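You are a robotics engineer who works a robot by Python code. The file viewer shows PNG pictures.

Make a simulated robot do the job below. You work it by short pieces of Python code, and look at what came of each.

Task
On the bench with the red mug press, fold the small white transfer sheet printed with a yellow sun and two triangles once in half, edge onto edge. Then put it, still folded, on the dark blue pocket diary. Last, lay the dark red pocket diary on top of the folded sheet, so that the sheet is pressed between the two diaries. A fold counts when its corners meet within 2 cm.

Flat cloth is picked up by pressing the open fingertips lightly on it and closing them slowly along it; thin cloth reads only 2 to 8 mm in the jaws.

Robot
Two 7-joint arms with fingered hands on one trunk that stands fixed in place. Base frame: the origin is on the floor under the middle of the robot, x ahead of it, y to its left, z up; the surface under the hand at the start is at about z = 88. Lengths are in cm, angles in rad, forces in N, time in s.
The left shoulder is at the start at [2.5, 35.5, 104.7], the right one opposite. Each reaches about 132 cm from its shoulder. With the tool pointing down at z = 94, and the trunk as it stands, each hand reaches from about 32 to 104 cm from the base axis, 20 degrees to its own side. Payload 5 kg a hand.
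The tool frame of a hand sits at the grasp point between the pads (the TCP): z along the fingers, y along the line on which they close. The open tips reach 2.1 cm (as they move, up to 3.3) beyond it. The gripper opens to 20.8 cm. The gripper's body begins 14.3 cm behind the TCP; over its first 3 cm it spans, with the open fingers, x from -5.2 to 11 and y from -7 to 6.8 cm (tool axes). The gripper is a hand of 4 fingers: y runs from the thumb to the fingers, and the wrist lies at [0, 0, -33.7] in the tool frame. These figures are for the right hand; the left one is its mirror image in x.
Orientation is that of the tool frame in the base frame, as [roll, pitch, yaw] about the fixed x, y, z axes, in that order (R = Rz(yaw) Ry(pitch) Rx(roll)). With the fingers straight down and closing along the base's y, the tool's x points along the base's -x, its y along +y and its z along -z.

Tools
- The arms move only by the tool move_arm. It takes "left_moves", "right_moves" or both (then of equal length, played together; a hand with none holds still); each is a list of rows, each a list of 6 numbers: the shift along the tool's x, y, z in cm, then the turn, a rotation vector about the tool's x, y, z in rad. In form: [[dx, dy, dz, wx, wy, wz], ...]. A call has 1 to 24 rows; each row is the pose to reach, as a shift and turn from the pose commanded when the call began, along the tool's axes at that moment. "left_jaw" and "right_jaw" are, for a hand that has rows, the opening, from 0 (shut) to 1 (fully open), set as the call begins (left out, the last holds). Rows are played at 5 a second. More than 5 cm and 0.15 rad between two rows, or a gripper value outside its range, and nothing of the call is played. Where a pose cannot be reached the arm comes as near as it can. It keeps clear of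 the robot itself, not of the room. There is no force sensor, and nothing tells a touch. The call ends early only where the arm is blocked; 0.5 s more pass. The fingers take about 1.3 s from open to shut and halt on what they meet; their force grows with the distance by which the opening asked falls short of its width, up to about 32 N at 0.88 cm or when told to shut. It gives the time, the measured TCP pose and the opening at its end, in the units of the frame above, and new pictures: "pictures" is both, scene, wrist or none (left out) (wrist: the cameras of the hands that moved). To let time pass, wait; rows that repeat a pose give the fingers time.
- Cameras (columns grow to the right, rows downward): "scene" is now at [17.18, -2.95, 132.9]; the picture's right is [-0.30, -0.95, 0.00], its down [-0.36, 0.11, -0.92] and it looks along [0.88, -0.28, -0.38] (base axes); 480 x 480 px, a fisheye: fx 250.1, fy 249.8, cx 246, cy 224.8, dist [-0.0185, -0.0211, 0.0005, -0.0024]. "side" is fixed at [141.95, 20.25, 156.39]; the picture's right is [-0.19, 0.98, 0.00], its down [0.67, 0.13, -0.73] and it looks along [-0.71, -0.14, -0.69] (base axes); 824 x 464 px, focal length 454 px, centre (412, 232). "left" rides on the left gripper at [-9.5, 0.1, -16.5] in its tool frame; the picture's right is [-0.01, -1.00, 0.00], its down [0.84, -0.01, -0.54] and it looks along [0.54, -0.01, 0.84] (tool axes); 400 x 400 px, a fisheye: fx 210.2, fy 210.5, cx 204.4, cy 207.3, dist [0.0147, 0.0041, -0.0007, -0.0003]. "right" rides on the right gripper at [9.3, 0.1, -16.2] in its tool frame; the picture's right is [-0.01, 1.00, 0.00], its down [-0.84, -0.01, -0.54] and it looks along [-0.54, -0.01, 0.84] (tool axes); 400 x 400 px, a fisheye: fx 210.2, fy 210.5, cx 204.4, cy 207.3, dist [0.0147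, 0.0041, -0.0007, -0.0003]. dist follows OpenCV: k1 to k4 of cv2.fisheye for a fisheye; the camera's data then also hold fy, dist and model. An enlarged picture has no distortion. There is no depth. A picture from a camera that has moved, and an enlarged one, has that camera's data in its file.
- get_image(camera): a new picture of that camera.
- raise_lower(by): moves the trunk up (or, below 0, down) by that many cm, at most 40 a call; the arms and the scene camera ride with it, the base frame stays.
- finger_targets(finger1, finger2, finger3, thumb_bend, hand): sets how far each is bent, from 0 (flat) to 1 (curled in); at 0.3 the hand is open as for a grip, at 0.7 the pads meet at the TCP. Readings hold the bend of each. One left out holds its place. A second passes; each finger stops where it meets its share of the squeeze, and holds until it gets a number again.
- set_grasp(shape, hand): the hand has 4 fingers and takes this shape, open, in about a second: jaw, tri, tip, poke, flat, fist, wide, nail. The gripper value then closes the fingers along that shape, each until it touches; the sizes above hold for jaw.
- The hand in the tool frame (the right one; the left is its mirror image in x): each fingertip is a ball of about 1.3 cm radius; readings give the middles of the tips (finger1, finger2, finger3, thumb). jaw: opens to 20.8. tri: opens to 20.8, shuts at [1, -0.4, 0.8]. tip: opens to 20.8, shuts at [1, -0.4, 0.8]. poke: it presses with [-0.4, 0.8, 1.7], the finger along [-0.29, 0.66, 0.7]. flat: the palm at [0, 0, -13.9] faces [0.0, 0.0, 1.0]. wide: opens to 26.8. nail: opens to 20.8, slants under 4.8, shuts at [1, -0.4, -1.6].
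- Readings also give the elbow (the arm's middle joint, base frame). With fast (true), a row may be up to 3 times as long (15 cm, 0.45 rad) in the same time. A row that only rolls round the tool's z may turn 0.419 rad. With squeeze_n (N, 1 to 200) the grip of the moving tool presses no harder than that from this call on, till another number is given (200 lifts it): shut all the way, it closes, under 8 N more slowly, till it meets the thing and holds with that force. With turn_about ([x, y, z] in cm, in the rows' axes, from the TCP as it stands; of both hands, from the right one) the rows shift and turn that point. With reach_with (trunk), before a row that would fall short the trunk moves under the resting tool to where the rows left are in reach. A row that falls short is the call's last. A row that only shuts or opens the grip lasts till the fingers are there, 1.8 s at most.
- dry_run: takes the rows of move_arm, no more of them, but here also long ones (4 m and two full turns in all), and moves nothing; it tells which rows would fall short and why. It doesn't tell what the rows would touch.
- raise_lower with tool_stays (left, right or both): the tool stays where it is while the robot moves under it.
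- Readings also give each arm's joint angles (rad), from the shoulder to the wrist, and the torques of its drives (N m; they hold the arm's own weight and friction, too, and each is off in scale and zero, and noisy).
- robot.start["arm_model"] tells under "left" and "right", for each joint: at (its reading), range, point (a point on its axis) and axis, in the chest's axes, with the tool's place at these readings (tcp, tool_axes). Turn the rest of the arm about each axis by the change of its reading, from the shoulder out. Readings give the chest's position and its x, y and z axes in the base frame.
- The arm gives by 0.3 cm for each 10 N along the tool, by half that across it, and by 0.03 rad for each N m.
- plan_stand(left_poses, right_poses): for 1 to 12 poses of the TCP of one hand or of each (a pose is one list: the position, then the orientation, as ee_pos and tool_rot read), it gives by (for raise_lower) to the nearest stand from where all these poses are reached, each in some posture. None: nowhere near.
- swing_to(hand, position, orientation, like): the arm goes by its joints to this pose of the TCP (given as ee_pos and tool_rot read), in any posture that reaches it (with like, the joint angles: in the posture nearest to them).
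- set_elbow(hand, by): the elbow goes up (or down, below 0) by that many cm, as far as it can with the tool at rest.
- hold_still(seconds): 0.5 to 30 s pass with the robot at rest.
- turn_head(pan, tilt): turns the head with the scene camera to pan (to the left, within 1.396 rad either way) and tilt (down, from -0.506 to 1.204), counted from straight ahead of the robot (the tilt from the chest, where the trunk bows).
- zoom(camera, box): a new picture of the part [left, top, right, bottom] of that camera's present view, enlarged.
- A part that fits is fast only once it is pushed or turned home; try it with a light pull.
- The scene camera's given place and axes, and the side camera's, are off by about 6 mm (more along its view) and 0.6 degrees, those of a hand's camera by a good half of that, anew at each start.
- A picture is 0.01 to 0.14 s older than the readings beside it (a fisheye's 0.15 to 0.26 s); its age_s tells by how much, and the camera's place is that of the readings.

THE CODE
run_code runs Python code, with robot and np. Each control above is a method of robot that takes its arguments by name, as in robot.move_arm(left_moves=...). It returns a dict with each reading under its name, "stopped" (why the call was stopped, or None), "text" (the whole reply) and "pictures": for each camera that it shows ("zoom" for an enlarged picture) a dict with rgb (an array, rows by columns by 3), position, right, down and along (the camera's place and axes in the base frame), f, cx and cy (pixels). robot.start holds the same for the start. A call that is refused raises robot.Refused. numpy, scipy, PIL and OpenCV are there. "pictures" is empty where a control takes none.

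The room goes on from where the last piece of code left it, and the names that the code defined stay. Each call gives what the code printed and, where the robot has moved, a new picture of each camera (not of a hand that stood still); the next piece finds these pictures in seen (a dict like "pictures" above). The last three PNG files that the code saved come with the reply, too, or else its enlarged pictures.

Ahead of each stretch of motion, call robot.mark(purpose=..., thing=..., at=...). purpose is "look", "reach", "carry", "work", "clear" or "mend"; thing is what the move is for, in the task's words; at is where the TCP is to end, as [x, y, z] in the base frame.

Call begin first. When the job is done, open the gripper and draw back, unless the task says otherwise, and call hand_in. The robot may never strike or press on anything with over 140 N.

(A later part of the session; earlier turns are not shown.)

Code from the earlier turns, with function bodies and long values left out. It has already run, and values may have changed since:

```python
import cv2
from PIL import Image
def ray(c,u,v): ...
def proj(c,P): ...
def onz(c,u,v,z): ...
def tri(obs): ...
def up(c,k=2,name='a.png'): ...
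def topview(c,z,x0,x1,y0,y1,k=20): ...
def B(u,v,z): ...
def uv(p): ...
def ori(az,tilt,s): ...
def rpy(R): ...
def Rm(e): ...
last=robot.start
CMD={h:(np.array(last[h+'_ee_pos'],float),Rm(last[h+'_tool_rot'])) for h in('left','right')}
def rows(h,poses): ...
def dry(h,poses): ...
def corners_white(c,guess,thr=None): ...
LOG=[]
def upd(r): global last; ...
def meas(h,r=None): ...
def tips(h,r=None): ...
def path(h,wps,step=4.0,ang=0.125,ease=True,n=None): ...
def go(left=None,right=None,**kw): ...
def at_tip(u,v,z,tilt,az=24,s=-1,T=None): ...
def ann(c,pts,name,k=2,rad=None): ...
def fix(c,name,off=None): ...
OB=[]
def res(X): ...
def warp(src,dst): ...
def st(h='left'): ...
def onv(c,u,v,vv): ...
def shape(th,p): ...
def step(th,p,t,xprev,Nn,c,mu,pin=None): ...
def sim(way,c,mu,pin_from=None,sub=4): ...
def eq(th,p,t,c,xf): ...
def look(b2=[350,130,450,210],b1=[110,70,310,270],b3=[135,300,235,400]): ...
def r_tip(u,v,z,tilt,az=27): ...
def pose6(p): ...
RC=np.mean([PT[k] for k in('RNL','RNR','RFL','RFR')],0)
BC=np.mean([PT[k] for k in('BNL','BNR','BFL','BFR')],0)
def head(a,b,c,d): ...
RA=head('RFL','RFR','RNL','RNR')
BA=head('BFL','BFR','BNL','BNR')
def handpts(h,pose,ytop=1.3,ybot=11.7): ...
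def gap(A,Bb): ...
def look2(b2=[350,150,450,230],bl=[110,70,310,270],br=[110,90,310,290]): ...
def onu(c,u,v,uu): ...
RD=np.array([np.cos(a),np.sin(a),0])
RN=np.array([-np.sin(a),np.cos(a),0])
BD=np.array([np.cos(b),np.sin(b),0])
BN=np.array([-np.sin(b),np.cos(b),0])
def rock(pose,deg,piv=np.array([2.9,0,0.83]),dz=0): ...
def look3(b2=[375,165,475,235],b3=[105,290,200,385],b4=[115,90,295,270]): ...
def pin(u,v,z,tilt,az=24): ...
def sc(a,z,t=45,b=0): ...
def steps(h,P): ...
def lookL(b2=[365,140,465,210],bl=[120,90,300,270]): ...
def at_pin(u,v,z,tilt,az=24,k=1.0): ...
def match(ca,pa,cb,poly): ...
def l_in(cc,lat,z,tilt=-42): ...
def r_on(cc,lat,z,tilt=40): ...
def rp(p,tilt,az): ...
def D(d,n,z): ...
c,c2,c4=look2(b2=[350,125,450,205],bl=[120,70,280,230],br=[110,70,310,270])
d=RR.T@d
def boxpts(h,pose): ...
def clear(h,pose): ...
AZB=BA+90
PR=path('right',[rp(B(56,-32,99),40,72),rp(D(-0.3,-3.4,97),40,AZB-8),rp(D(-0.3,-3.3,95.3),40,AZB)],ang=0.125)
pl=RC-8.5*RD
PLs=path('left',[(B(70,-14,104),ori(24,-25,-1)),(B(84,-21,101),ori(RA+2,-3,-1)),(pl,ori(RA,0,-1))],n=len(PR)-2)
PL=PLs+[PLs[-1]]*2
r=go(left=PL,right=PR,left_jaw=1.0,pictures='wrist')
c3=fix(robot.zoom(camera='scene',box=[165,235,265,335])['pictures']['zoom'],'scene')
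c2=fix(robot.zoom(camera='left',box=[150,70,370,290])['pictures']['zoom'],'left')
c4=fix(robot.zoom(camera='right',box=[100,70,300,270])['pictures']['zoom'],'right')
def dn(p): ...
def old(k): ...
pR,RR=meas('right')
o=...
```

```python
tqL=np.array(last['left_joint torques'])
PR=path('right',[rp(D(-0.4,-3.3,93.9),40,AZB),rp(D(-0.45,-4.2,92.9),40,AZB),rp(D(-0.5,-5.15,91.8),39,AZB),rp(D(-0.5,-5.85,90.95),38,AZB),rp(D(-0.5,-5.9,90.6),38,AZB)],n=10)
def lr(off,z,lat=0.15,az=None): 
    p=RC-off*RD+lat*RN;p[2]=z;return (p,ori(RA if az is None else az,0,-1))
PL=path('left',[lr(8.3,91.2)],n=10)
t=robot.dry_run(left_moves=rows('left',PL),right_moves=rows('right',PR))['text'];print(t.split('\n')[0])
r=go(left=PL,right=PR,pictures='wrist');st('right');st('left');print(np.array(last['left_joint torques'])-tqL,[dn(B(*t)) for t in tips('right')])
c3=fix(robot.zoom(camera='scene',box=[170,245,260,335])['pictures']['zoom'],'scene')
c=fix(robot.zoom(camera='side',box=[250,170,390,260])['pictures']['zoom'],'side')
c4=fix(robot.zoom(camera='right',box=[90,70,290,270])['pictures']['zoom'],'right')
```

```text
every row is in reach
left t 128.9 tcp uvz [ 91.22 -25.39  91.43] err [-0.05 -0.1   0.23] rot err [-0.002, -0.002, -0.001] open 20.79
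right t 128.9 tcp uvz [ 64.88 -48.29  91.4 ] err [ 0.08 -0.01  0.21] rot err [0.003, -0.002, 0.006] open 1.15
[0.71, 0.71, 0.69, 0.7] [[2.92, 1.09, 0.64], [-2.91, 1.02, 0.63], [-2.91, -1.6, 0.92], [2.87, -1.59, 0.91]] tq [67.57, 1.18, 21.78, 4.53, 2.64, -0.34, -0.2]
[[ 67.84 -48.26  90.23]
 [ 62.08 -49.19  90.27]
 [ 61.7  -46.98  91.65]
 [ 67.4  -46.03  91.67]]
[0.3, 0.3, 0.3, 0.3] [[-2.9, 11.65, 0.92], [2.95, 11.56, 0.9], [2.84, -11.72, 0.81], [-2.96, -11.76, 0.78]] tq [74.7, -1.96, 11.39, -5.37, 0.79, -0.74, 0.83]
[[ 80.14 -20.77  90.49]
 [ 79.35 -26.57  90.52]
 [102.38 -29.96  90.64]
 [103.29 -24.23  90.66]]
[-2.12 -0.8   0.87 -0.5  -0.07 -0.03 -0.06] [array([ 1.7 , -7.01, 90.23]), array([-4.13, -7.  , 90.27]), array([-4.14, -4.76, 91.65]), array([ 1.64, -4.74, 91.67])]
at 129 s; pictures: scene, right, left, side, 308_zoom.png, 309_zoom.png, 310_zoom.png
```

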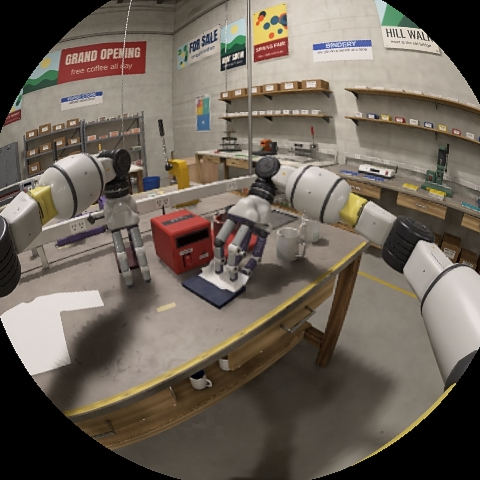

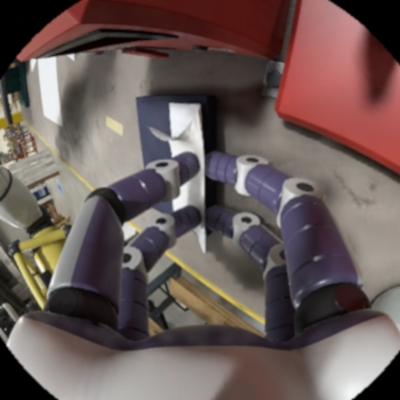

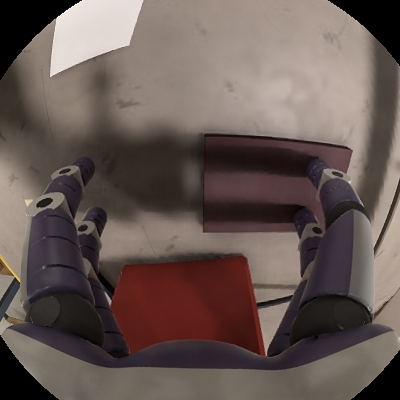

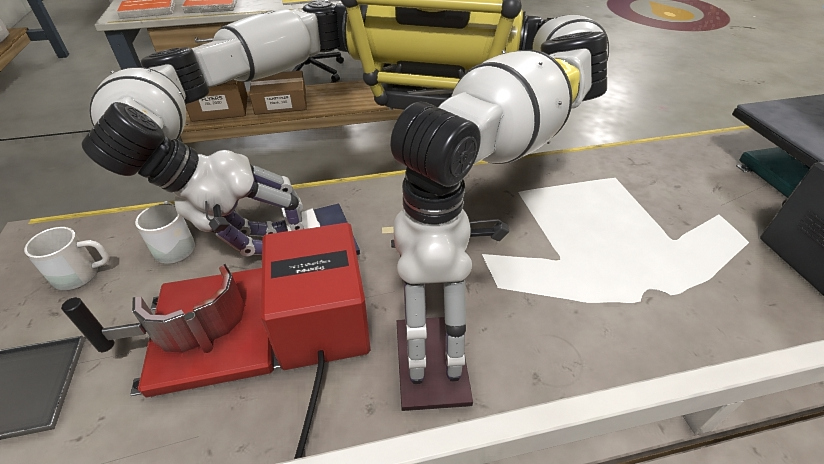

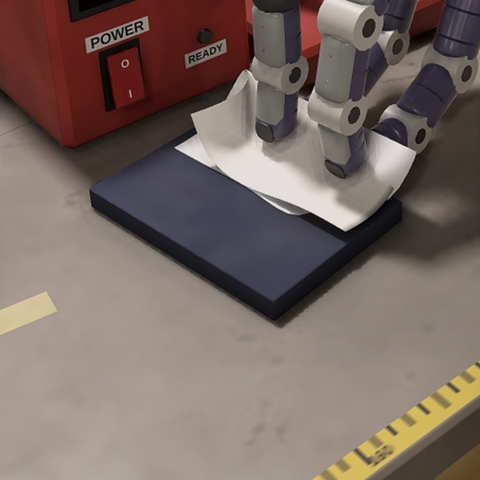

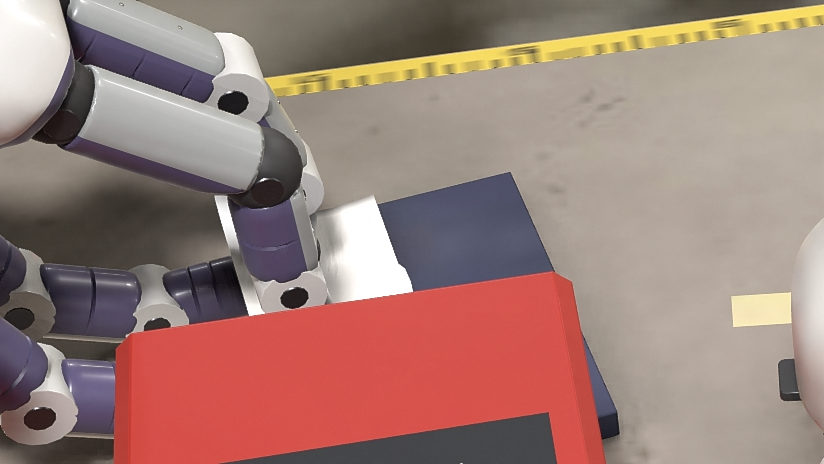

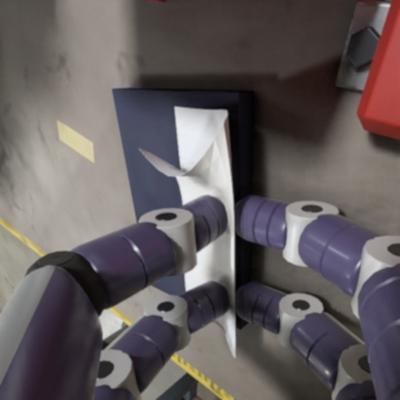

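```python
for k,o in dict(topFar=[(c3,190,113),(c4,139,149)],botFar=[(c3,174,147),(c4,174,106)],foldFar=[(c3,246,69),(c4,228,110)],foldNear=[(c3,416,153),(c4,235,359),(c,214,196)],openNear=[(c3,345,231),(c,374,195)],bump=[(c3,301,213),(c,404,266)],BFL=[(c3,89,188),(c4,112,88)],BNL=[(c3,273,304),(c,511,171)]).items():
    p,e=tri(o);print(k,dn(p),e)
zz=robot.zoom(camera='scene',box=[190,258,254,305])
```

```text
topFar [ 5.25 -0.81 92.85] [0.24, 0.24]
botFar [ 7.12 -0.65 89.64] [0.15, 0.15]
foldFar [ 7.27 -7.24 92.44] [0.03, 0.03]
foldNear [-7.86 -7.13 92.22] [0.15, 0.18, 0.05]
openNear [-7.69 -0.57 90.36] [0.0, 0.0]
bump [-3.83 -0.57 89.58] [0.29, 0.29]
BFL [ 7.96  5.47 89.54] [0.14, 0.14]
BNL [-8.02  5.58 89.54] [0.03, 0.03]
at 129 s; pictures: 312_zoom.png
```

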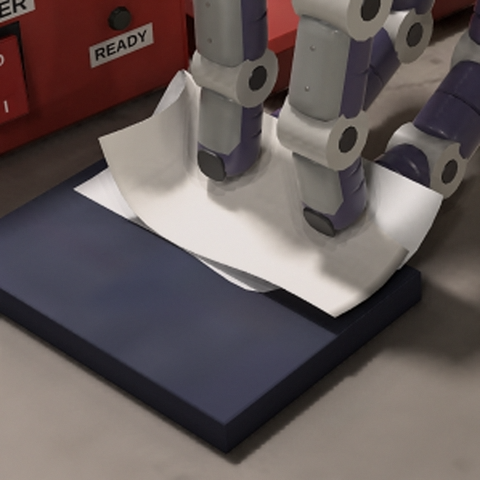

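```python
za=robot.zoom(camera='scene',box=[218,268,252,302])
zb=robot.zoom(camera='side',box=[280,192,330,226])
zc=robot.zoom(camera='right',box=[160,205,225,270])
```

```text
at 129 s; pictures: 313_zoom.png, 314_zoom.png, 315_zoom.png
```

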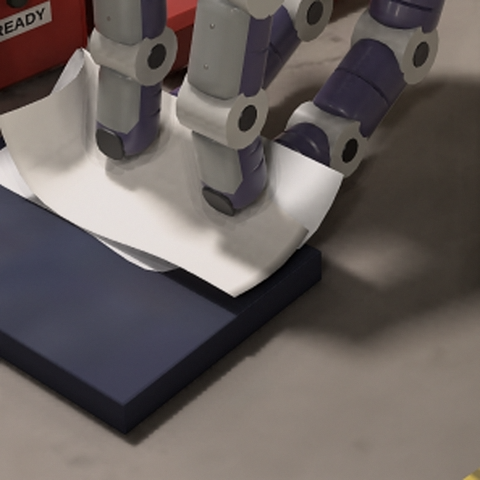

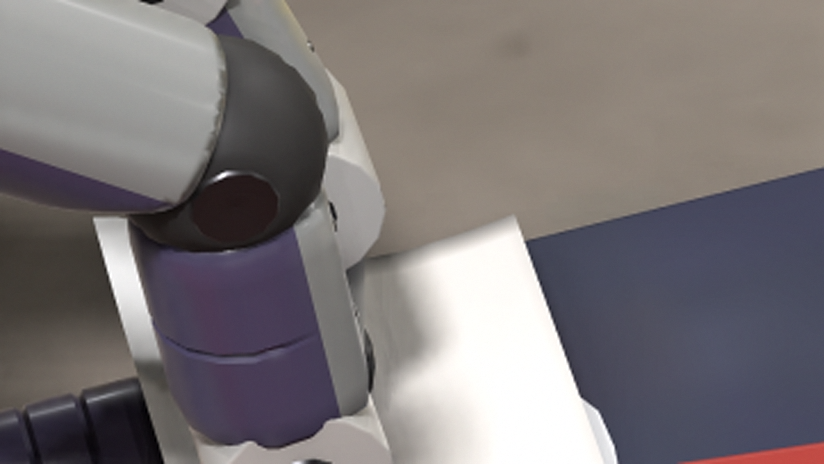

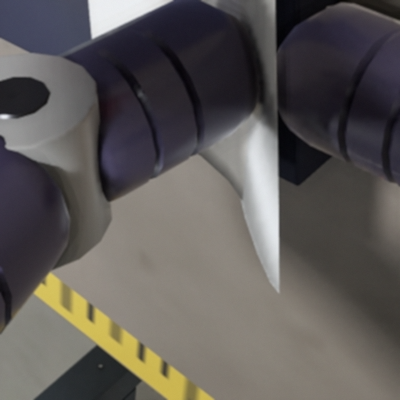

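```python
robot.mark(purpose='mend',thing='free the caught corner of the folded sheet; draw the dark red pocket diary within reach',at=[float(x) for x in rp(D(-0.5,-2.8,94.6),50,AZB)[0]])
PR=path('right',[rp(D(-0.5,-5.6,92.2),40,AZB),rp(D(-0.5,-4.6,94.6),45,AZB),rp(D(-0.5,-2.8,94.8),50,AZB)],n=12)
PL=[lr(8.3,90.95)]*2+[lr(8.3+x,90.95) for x in(0.4,1.2,2.3,3.5,4.8,6.1,7.3,8.3,9.0,9.3)]
print([clear('right',p) for p in PR[::3]+PR[-1:]],clear('right',rp(D(-0.5,-3.2,93.0),50,AZB)),clear('right',rp(D(-0.5,-5.85,91.3),44,AZB)))
t=robot.dry_run(left_moves=rows('left',PL),right_moves=rows('right',PR))['text'];print(t.split('\n')[0])
r=go(left=PL,right=PR,pictures='wrist');st('right');st('left')
c3=fix(robot.zoom(camera='scene',box=[170,235,260,325])['pictures']['zoom'],'scene')
c2=fix(robot.zoom(camera='left',box=[150,70,370,290])['pictures']['zoom'],'left')
c4=fix(robot.zoom(camera='right',box=[90,70,290,270])['pictures']['zoom'],'right')
```

```text
[(np.float64(3.3), np.float64(3.1)), (np.float64(4.0), np.float64(3.9)), (np.float64(4.6), np.float64(4.6)), (np.float64(4.6), np.float64(4.0)), (np.float64(4.4), np.float64(3.7))] (np.float64(2.7), np.float64(3.0)) (np.float64(2.1), np.float64(4.1))
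every row is in reach
left t 131.8 tcp uvz [ 82.06 -23.97  91.14] err [-0.01 -0.07  0.19] rot err [0.003, -0.017, 0.002] open 20.8
right t 131.8 tcp uvz [ 64.47 -45.41  95.06] err [ 0.15 -0.08 -0.19] rot err [0.003, -0.004, 0.0] open 1.09
[0.71, 0.71, 0.69, 0.7] [[2.94, 1.13, 0.62], [-2.93, 0.98, 0.5], [-2.89, -1.53, 0.84], [2.87, -1.59, 0.91]] tq [70.66, 2.18, 24.06, 4.64, 4.07, -0.65, -0.42]
[[ 67.41 -45.18  93.81]
 [ 61.62 -46.12  93.97]
 [ 61.35 -44.27  95.68]
 [ 67.02 -43.25  95.71]]
[0.3, 0.3, 0.29, 0.3] [[-2.9, 11.65, 0.92], [2.95, 11.56, 0.9], [2.87, -11.82, 0.8], [-2.97, -11.82, 0.83]] tq [65.5, -3.37, 19.5, -4.3, 1.97, 0.13, 0.93]
[[ 70.99 -19.39  90.01]
 [ 70.21 -25.19  90.04]
 [ 93.34 -28.56  90.55]
 [ 94.21 -22.78  90.51]]
at 132 s; pictures: scene, right, left, side, 318_zoom.png, 319_zoom.png, 320_zoom.png
```

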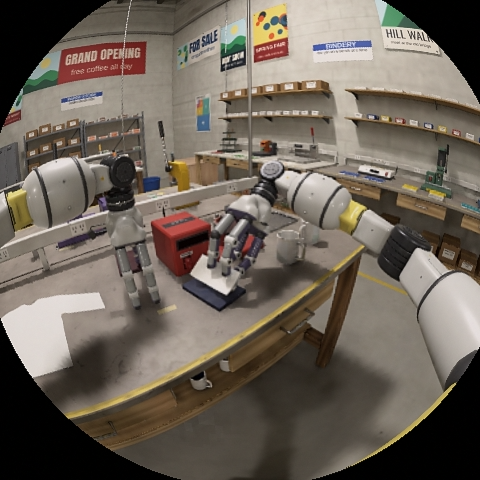

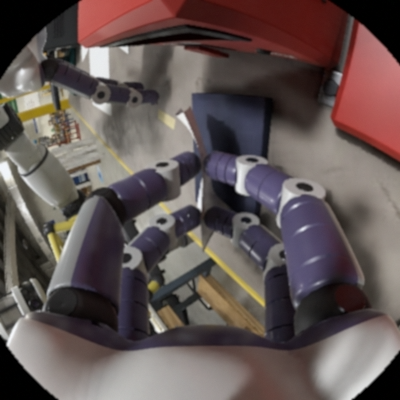

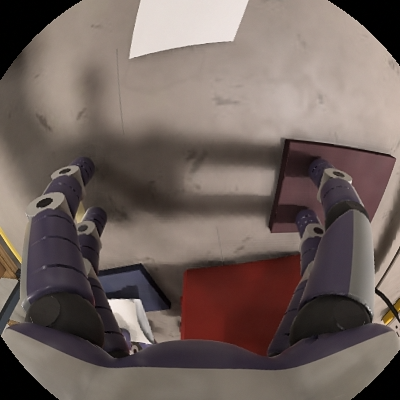

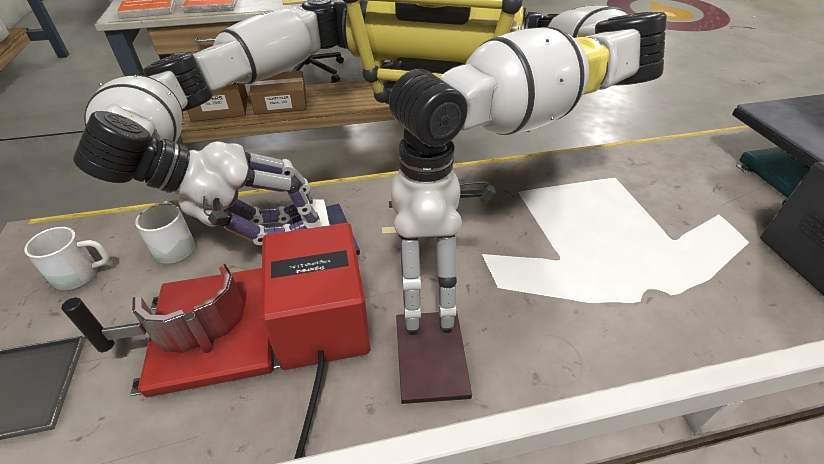

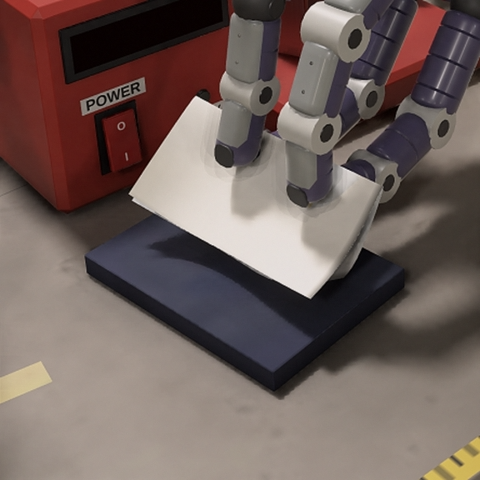

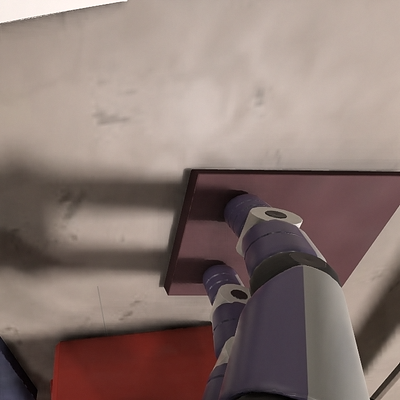

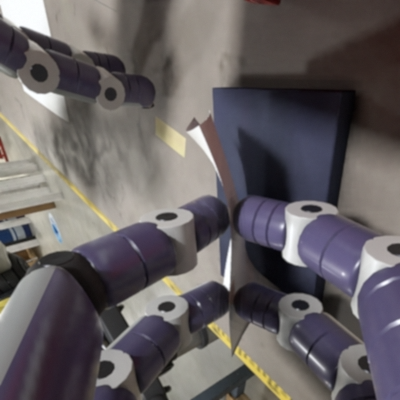

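```python
print([(r['clock'],r['chest position'],r['chest axes'][0],r['trunk travel left (down, up)']) for r in LOG[-4:]])
print(last['left_joint angles'],last['left_joint torques'])
za=fix(robot.zoom(camera='scene',box=[215,262,255,302])['pictures']['zoom'],'scene')
zb=fix(robot.zoom(camera='left',box=[85,275,175,365])['pictures']['zoom'],'left')
zc=fix(robot.zoom(camera='right',box=[170,195,245,270])['pictures']['zoom'],'right')
cs=fix(seen['side'],'side')
for k,p in dict(RNR=(397,315),RNL=(457,312),RFL=(470,394),RFR=(401,399)).items():
    q=onz(cs,*p,89.39)-RC;print(k,round(q@RD,2),round(q@RN,2))
for p in[(197,174),(168,295)]:
    q=onz(c2,*p,89.39)-RC;print(round(q@RD,2),round(q@RN,2))
```

```text
[(118.2, [0.54, 0.02, 104.9], [0.9998, 0.0001, -0.018], [-42.5, 19.6]), (126.4, [0.56, 0.02, 104.85], [0.9998, 0.0, -0.0183], [-42.5, 19.6]), (128.9, [0.52, 0.02, 104.85], [0.9998, 0.0, -0.0179], [-42.5, 19.6]), (131.8, [0.3, -0.07, 105.87], [0.9999, -0.0001, -0.0154], [-42.5, 19.6])]
[1.937, 0.234, -1.803, 1.103, -1.215, 1.588, 1.103] [65.5, -3.37, 19.5, -4.3, 1.97, 0.13, 0.93]
RNR -9.12 -5.37
RNL -9.02 5.48
RFL 6.66 5.25
RFR 6.71 -5.51
-9.08 5.47
-8.92 -5.63
at 132 s; pictures: 322_zoom.png, 323_zoom.png, 324_zoom.png
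```

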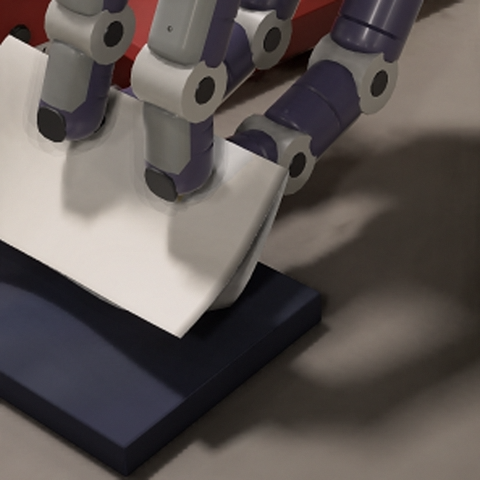

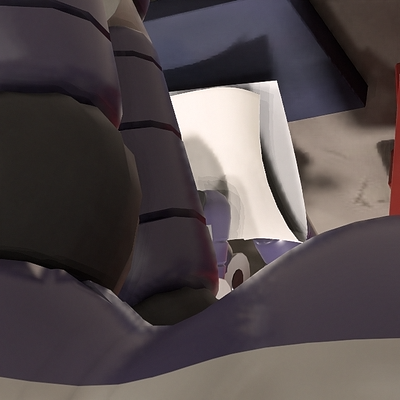

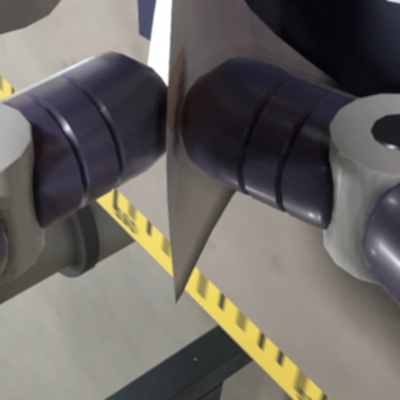

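```python
def ond(c,u,v,dd):
    o,d=ray(c,u,v);return o+d*(dd-(o-BC)@BD)/(d@BD)
pR,RR=meas('right')
for nm,p in dict(fold=(288,170),top=(180,338),bot1=(262,245),bot2=(242,295),bot3=(232,307),bot4=(213,310)).items():
    print(nm,[dn(ond(za,*p,dd)).round(1).tolist() for dd in(-7.7,-7.2,-6.5)])
print([dn(B(*t)) for t in tips('right')])
zd2=fix(robot.zoom(camera='side',box=[285,190,335,230])['pictures']['zoom'],'side')
zr2=fix(robot.zoom(camera='right',box=[175,100,275,240])['pictures']['zoom'],'right')
```

```text
fold [[-7.7, -3.9, 96.1], [-7.2, -4.5, 95.6], [-6.5, -5.3, 94.9]]
top [[-7.7, 2.2, 92.1], [-7.2, 1.7, 91.6], [-6.5, 1.0, 90.8]]
bot1 [[-7.7, -2.3, 93.6], [-7.2, -2.9, 93.0], [-6.5, -3.7, 92.3]]
bot2 [[-7.7, -1.1, 92.0], [-7.2, -1.7, 91.4], [-6.5, -2.4, 90.6]]
bot3 [[-7.7, -0.6, 91.8], [-7.2, -1.1, 91.2], [-6.5, -1.8, 90.4]]
bot4 [[-7.7, 0.5, 92.3], [-7.2, -0.1, 91.7], [-6.5, -0.8, 90.9]]
[array([ 1.78, -3.9 , 93.81]), array([-4.09, -3.9 , 93.97]), array([-4.06, -2.02, 95.68]), array([ 1.7 , -1.93, 95.71])]
at 132 s; pictures: 325_zoom.png, 326_zoom.png
```

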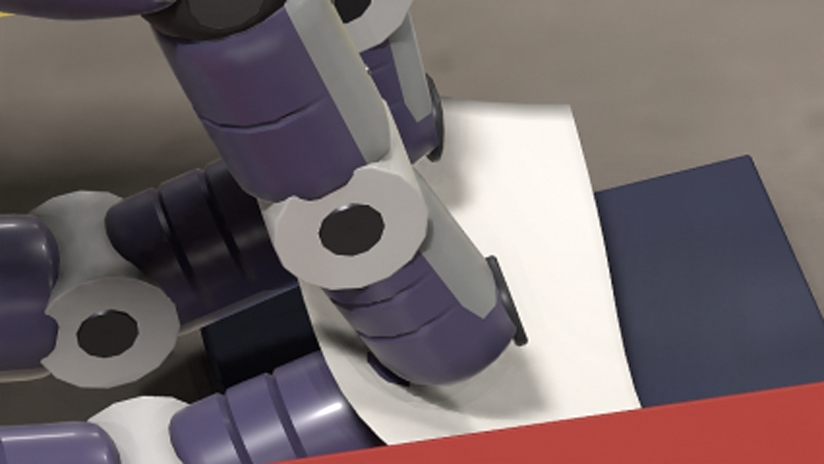

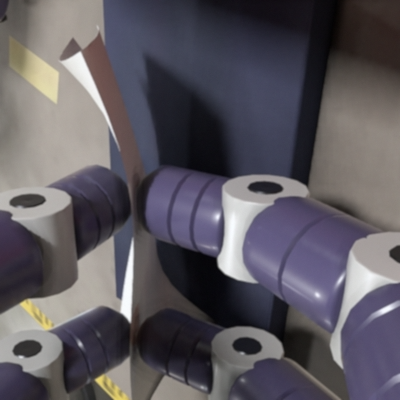

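```python
robot.mark(purpose='carry',thing='folded transfer sheet onto the dark blue pocket diary',at=[float(x) for x in rp(D(-0.2,-5.85,91.35),44,AZB)[0]])
PR=path('right',[rp(D(-1.2,-0.9,94.9),53,AZB),rp(D(-1.2,-0.8,93.6),53,AZB),rp(D(-0.9,-2.2,92.9),51,AZB),rp(D(-0.6,-3.9,92.4),48,AZB),rp(D(-0.35,-5.3,91.9),45,AZB),rp(D(-0.25,-5.85,91.45),44,AZB)],n=16)
PL=path('left',[lr(17.3,92.6),lr(12,93.4),lr(7.0,92.2)],n=10);PL=PL+[PL[-1]]*6
print([clear('right',p) for p in PR],steps('right',PR))
t=robot.dry_run(left_moves=rows('left',PL),right_moves=rows('right',PR))['text'];print(t.split('\n')[0])
```

```text
[(np.float64(4.4), np.float64(3.6)), (np.float64(4.6), np.float64(3.4)), (np.float64(4.8), np.float64(3.3)), (np.float64(4.7), np.float64(3.3)), (np.float64(4.2), np.float64(2.9)), (np.float64(3.6), np.float64(2.6)), (np.float64(3.4), np.float64(2.5)), (np.float64(3.2), np.float64(2.5)), (np.float64(3.0), np.float64(2.7)), (np.float64(2.7), np.float64(2.9)), (np.float64(2.5), np.float64(3.1)), (np.float64(2.5), np.float64(3.3)), (np.float64(2.5), np.float64(3.5)), (np.float64(2.6), np.float64(3.8)), (np.float64(2.3), np.float64(3.9)), (np.float64(2.1), np.float64(4.0))] (np.float64(0.75), 0.02)
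every row is in reach
at 132 s; pictures: scene, side
```

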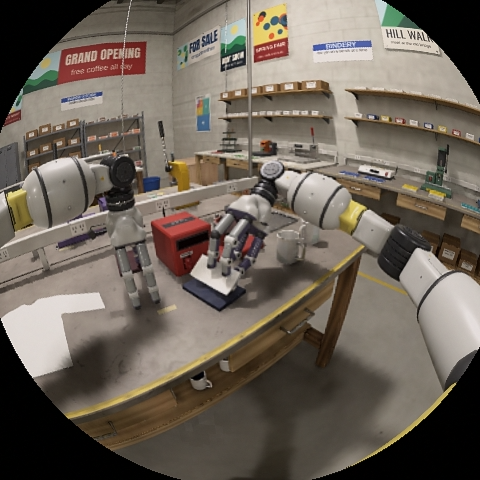

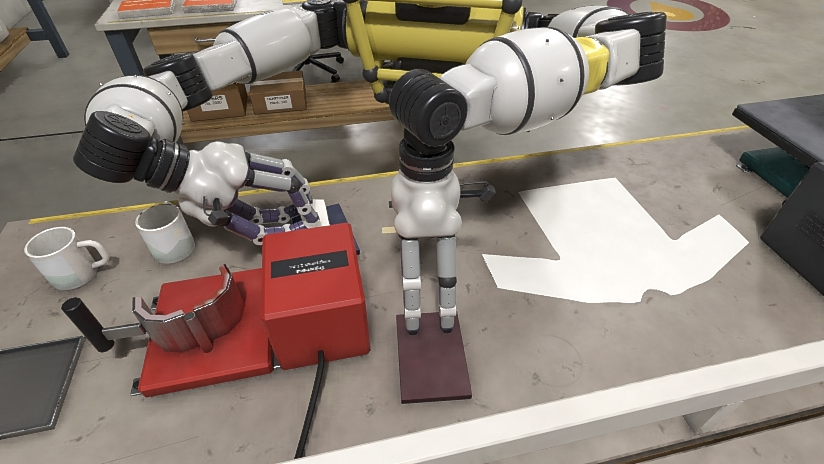

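```python
r=go(left=PL,right=PR,pictures='wrist');st('right');st('left');print([dn(B(*t)) for t in tips('right')],r['chest position'])
def lookD():
    c3=fix(robot.zoom(camera='scene',box=[178,250,258,320])['pictures']['zoom'],'scene')
    c=fix(robot.zoom(camera='side',box=[270,185,370,250])['pictures']['zoom'],'side')
    c4=fix(robot.zoom(camera='right',box=[90,70,290,270])['pictures']['zoom'],'right')
    return c3,c,c4
c3,c,c4=lookD()
```

```text
left t 135.5 tcp uvz [ 92.51 -25.54  92.35] err [-0.05 -0.06  0.15] rot err [-0.003, 0.002, 0.002] open 20.8
right t 135.5 tcp uvz [ 65.28 -48.27  91.86] err [ 0.24 -0.02 -0.11] rot err [0.001, -0.0, 0.007] open 1.09
[0.71, 0.71, 0.69, 0.7] [[2.94, 1.13, 0.62], [-2.93, 0.98, 0.5], [-2.89, -1.53, 0.84], [2.87, -1.59, 0.91]] tq [71.38, 2.04, 21.66, 5.22, 3.61, -0.57, -0.29]
[[ 68.25 -48.15  90.63]
 [ 62.46 -49.11  90.82]
 [ 62.15 -47.09  92.32]
 [ 67.81 -46.03  92.31]]
[0.3, 0.3, 0.3, 0.3] [[-2.9, 11.65, 0.92], [2.95, 11.56, 0.9], [2.93, -11.73, 0.94], [-2.95, -11.68, 0.83]] tq [77.83, -2.16, 8.36, -3.64, 1.03, -0.73, 0.93]
[[ 81.41 -20.96  91.45]
 [ 80.64 -26.76  91.49]
 [103.67 -30.17  91.39]
 [104.49 -24.35  91.48]]
[array([ 2.13, -6.97, 90.63]), array([-3.74, -6.98, 90.82]), array([-3.72, -4.94, 92.32]), array([ 2.04, -4.81, 92.31])] [0.31, -0.07, 105.87]
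at 135 s; pictures: scene, right, left, side, 330_zoom.png, 331_zoom.png, 332_zoom.png
```

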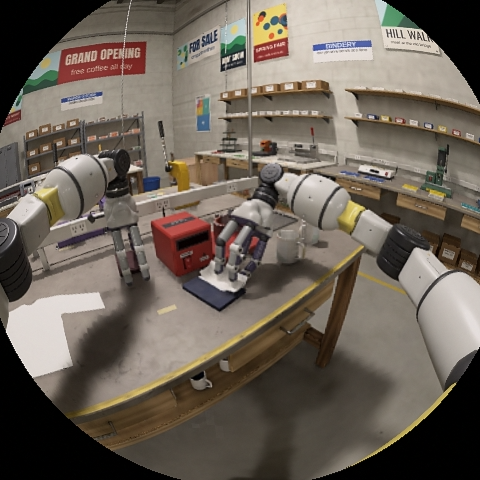

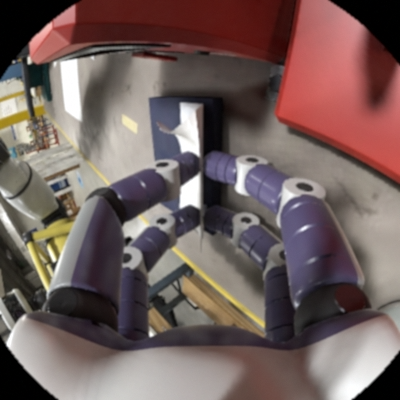

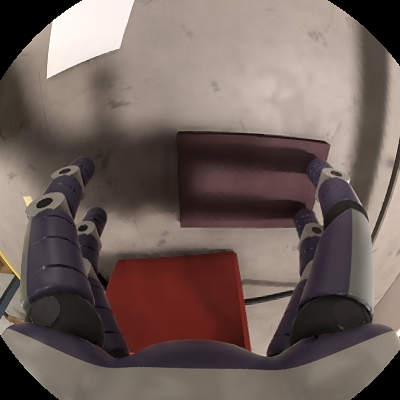

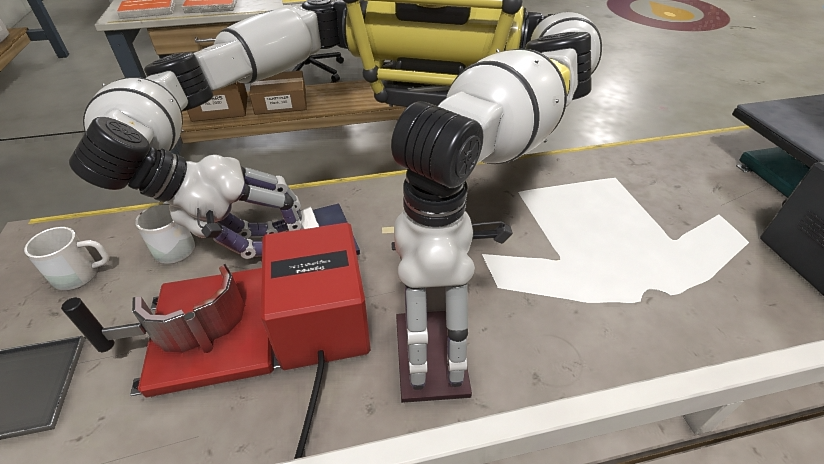

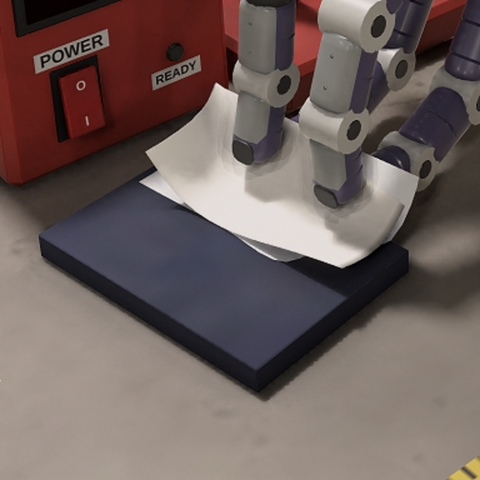

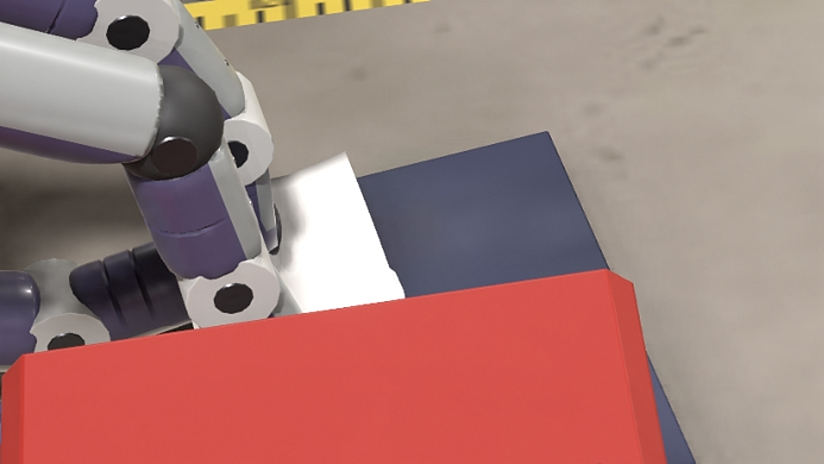

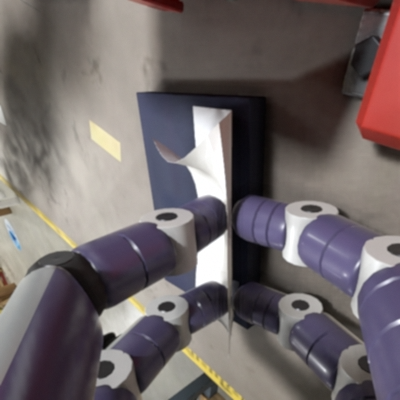

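```python
za=fix(robot.zoom(camera='scene',box=[218,272,252,306])['pictures']['zoom'],'scene')
zc=fix(robot.zoom(camera='right',box=[180,180,250,260])['pictures']['zoom'],'right')
zl=fix(robot.zoom(camera='left',box=[10,180,110,300])['pictures']['zoom'],'left')
def bright(c,name,g=0.5,k=2):
    im=(255*(c['rgb']/255.)**g).astype('u1');Image.fromarray(cv2.resize(im,None,fx=k,fy=k,interpolation=cv2.INTER_CUBIC)).save(name)
bright(za,'a.png');bright(zc,'b.png')
```

```text
at 135 s; pictures: a.png, b.png
```

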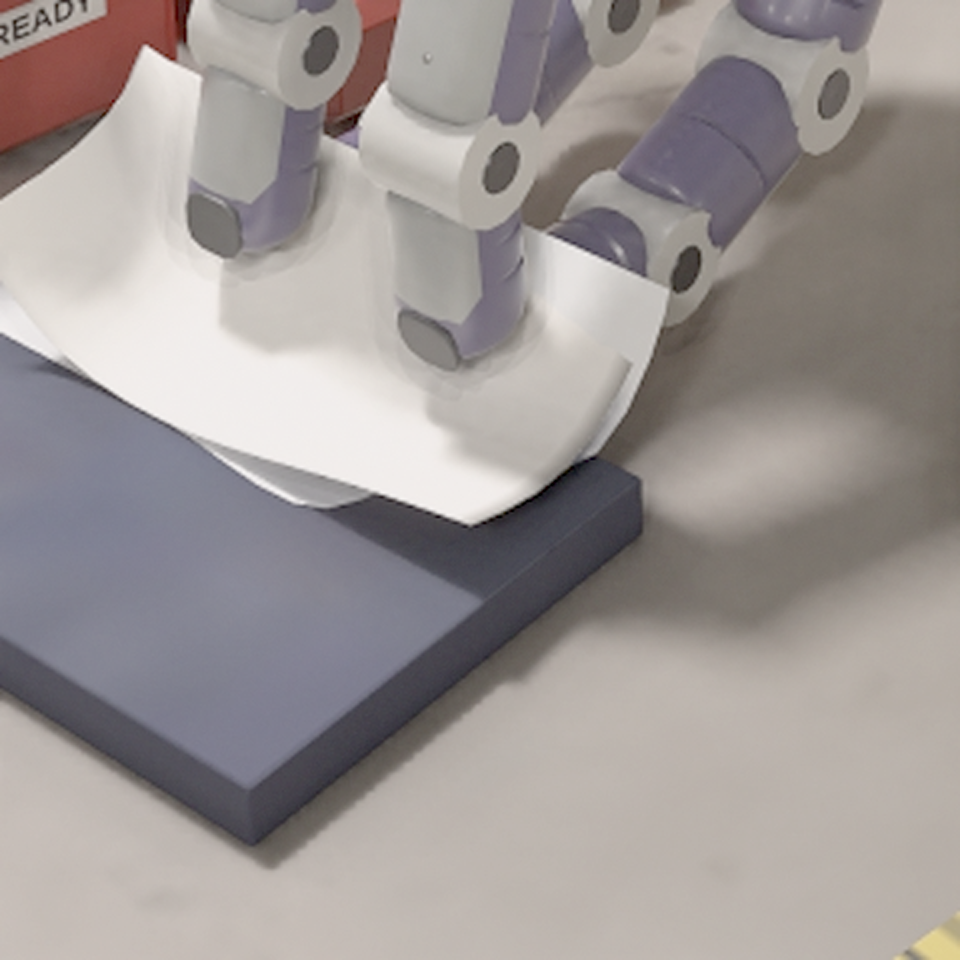

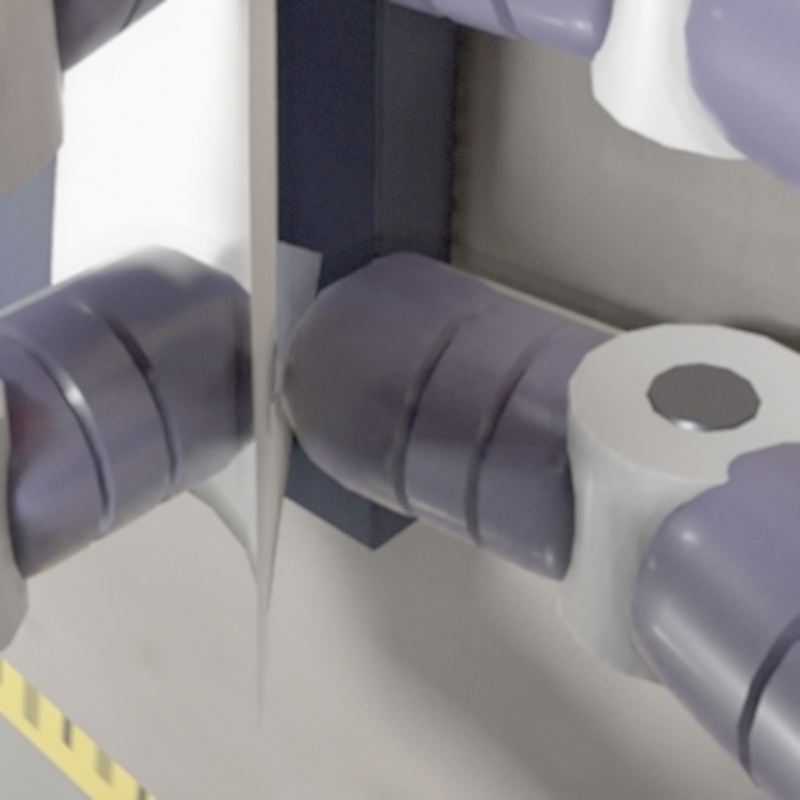

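```python
print(dn(onz(zc,321/2,254/2,89.6)),dn(onz(zc,279/2,241/2,89.6)),dn(onz(zc,316/2,290/2,89.6)))
for k,o in dict(topFar=[(c3,145,152),(c4,153,141)],botFar=[(c3,139,181),(c4,193,106)],foldFar=[(c3,216,82),(c4,232,110)],foldNear=[(c3,419,177),(c4,229,352)],openNear=[(c3,342,267),(c,346,152)],bump=[(c3,290,260),(c,396,270)]).items():
    p,e=tri(o);print(k,dn(p),e)
```

```text
[-3.9  -4.84 89.6 ] [-4.01 -4.14 89.6 ] [-4.44 -4.75 89.6 ]
topFar [ 5.72 -0.24 92.51] [0.2, 0.2]
botFar [ 7.39 -0.86 89.64] [0.13, 0.13]
foldFar [ 7.75 -7.3  92.81] [0.14, 0.14]
foldNear [-7.23 -7.06 92.9 ] [0.09, 0.09]
openNear [-7.45 -0.94 91.12] [0.01, 0.01]
bump [-3.59 -0.83 89.52] [0.33, 0.33]
at 135 s; pictures: none, as the robot has not moved
```

```python
robot.mark(purpose='mend',thing='unfold the tucked corner of the folded sheet on the edge of the dark blue pocket diary',at=[float(x) for x in rp(D(-0.3,-2.5,92.2),40,AZB)[0]])
PR=path('right',[rp(D(-0.6,-5.6,93.6),43,AZB),rp(D(-3,-2,95.8),41,AZB),rp(D(-5.8,2.6,95.0),40,AZB),rp(D(-5.9,2.7,93.2),40,AZB),rp(D(-5.8,1.6,92.3),40,AZB)],n=15)
print([clear('right',p) for p in PR[::2]],steps('right',PR),min(gap(handpts('left',CMD['left'],11.7,11.7),handpts('right',b,1.3,1.3)) for b in PR))
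print(dry('right',PR)['text'].split('\n')[0])
r=go(right=PR,pictures='wrist');print([dn(B(*t)) for t in tips('right')])
c3=fix(robot.zoom(camera='scene',box=[175,255,250,330])['pictures']['zoom'],'scene')
c=fix(robot.zoom(camera='side',box=[285,175,385,240])['pictures']['zoom'],'side')
c4=fix(robot.zoom(camera='right',box=[140,90,300,270])['pictures']['zoom'],'right')
```

```text
[(np.float64(2.4), np.float64(4.0)), (np.float64(4.1), np.float64(4.7)), (np.float64(6.6), np.float64(5.4)), (np.float64(8.7), np.float64(5.4)), (np.float64(10.6), np.float64(6.5)), (np.float64(11.8), np.float64(7.6)), (np.float64(10.8), np.float64(7.5)), (np.float64(9.4), np.float64(7.2))] (np.float64(1.5), 0.009) 20.507303671254434
every row is in reach
right t 138.9 tcp uvz [ 58.57 -41.8   92.82] err [ 0.21 -0.05 -0.05] rot err [0.002, 0.001, 0.004] open 1.09
[array([-3.45,  0.41, 91.62]), array([-9.32,  0.42, 91.81]), array([-9.29,  2.56, 93.16]), array([-3.53,  2.67, 93.15])]
at 139 s; pictures: scene, right, side, 339_zoom.png, 340_zoom.png, 341_zoom.png
```

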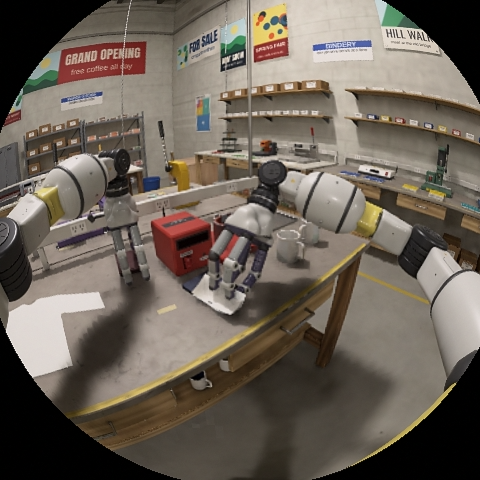

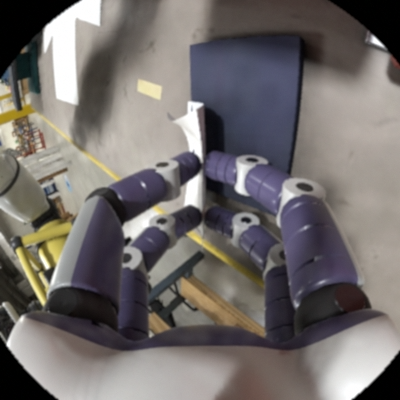

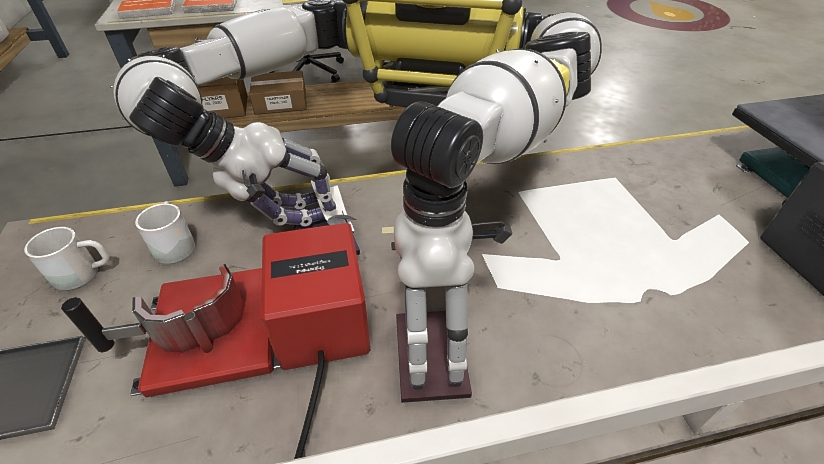

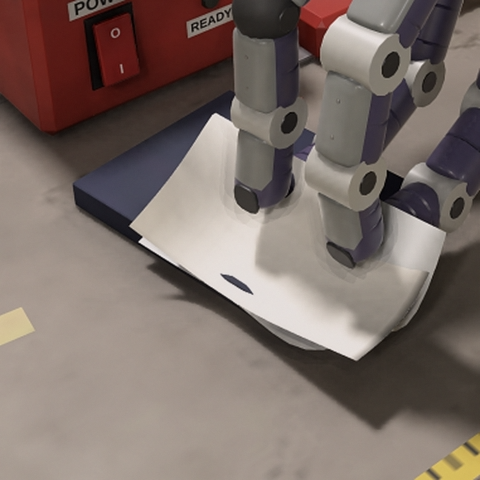

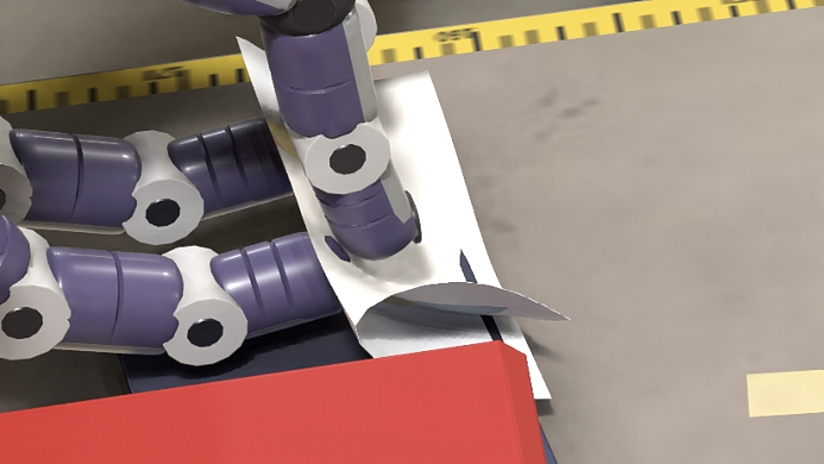

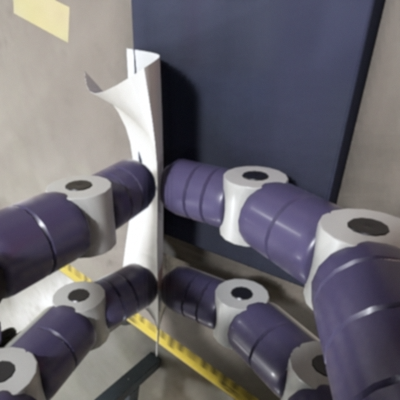

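```python
zc=fix(robot.zoom(camera='right',box=[185,175,245,255])['pictures']['zoom'],'right')
za=fix(robot.zoom(camera='scene',box=[205,285,250,325])['pictures']['zoom'],'scene')
zs=fix(robot.zoom(camera='side',box=[305,178,350,212])['pictures']['zoom'],'side')
zc2=dict(zc);zc2['rgb']=(255*(zc['rgb']/255.)**0.6).astype('u1')
ann(zc2,[D(d_,n_,88.2) for d_ in(-8.5,-10,-11.5) for n_ in(0,2,4)],'a.png',2)
bright(za,'b.png',0.6);bright(zs,'c.png',0.6,1)
```

```text
at 139 s; pictures: a.png, b.png, c.png
```

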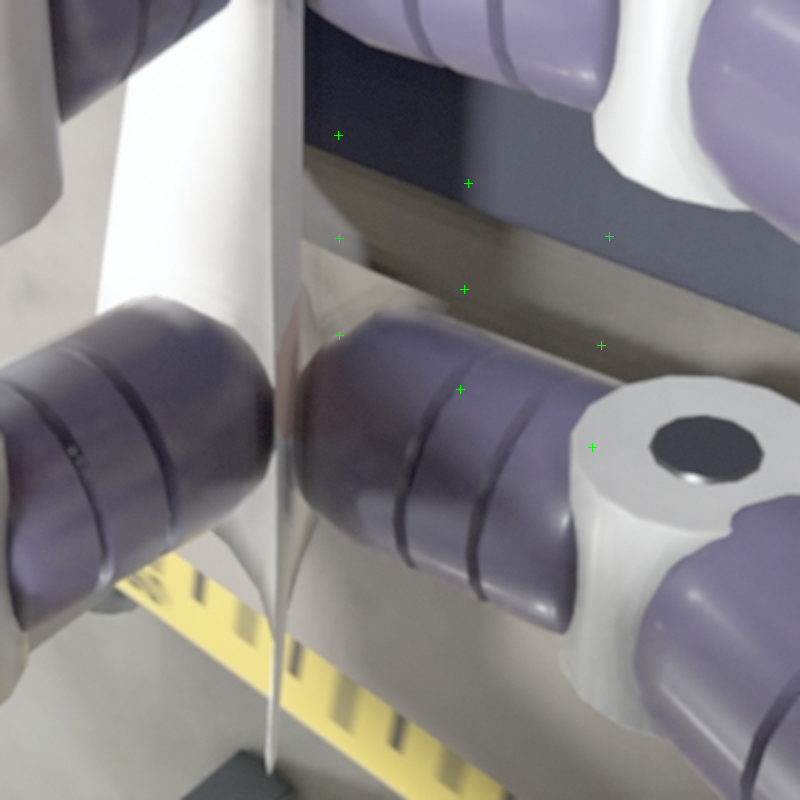

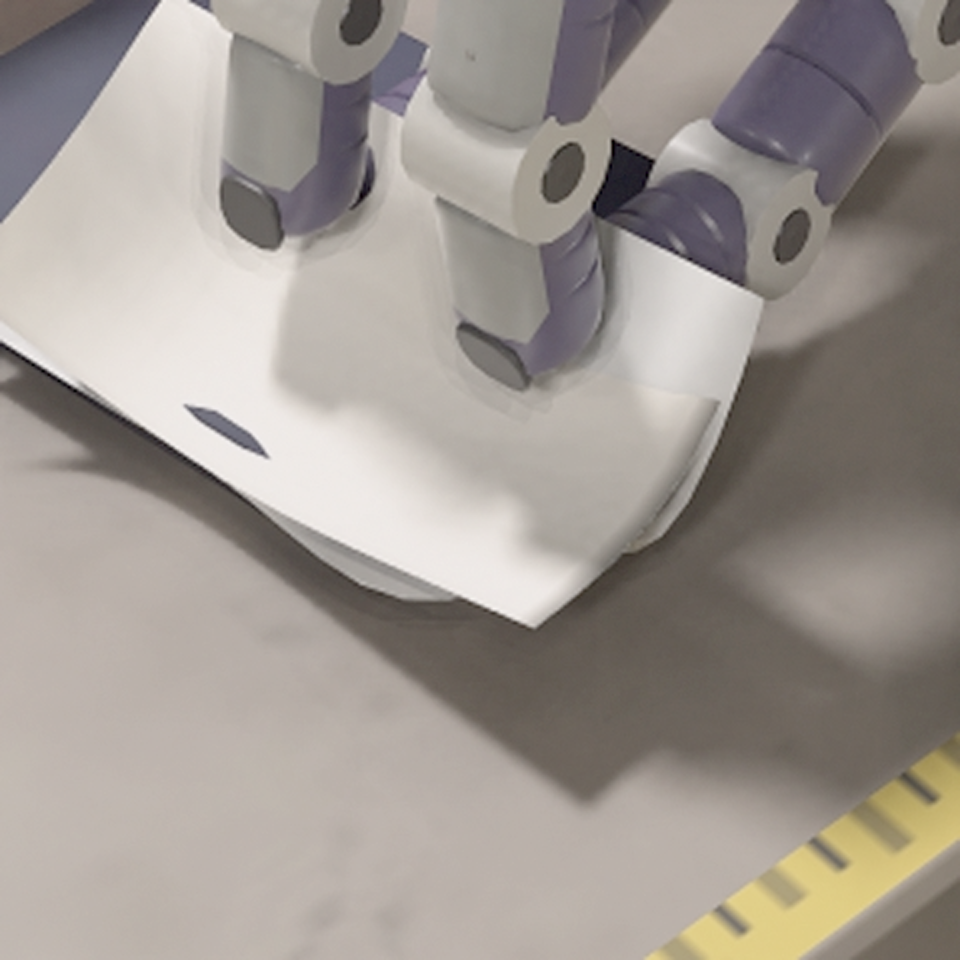

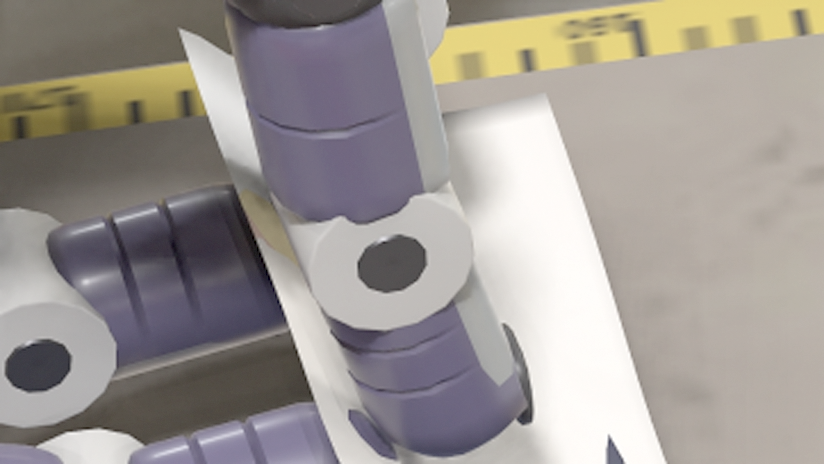

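```python
PR=path('right',[rp(D(-3.7,0.6,92.05),40,AZB),rp(D(0.0,-2.5,92.05),40,AZB)],n=13)
print([clear('right',p) for p in PR[::3]],dry('right',PR)['text'].split('\n')[0])
r=go(right=PR,pictures='wrist');print([dn(B(*t)) for t in tips('right')])
c3=fix(robot.zoom(camera='scene',box=[178,250,258,320])['pictures']['zoom'],'scene')
c=fix(robot.zoom(camera='side',box=[280,185,380,250])['pictures']['zoom'],'side')
c4=fix(robot.zoom(camera='right',box=[120,80,300,270])['pictures']['zoom'],'right')
```

```text
[(np.float64(9.3), np.float64(6.9)), (np.float64(8.6), np.float64(5.2)), (np.float64(7.8), np.float64(3.6)), (np.float64(6.8), np.float64(2.4)), (np.float64(6.1), np.float64(2.0))] every row is in reach
right t 141.7 tcp uvz [ 65.03 -44.78  92.55] err [ 0.28  0.08 -0.07] rot err [0.003, -0.0, 0.005] open 1.09
[array([ 2.44, -3.57, 91.35]), array([-3.43, -3.57, 91.53]), array([-3.41, -1.43, 92.89]), array([ 2.35, -1.31, 92.89])]
at 142 s; pictures: scene, right, side, 348_zoom.png, 349_zoom.png, 350_zoom.png
```

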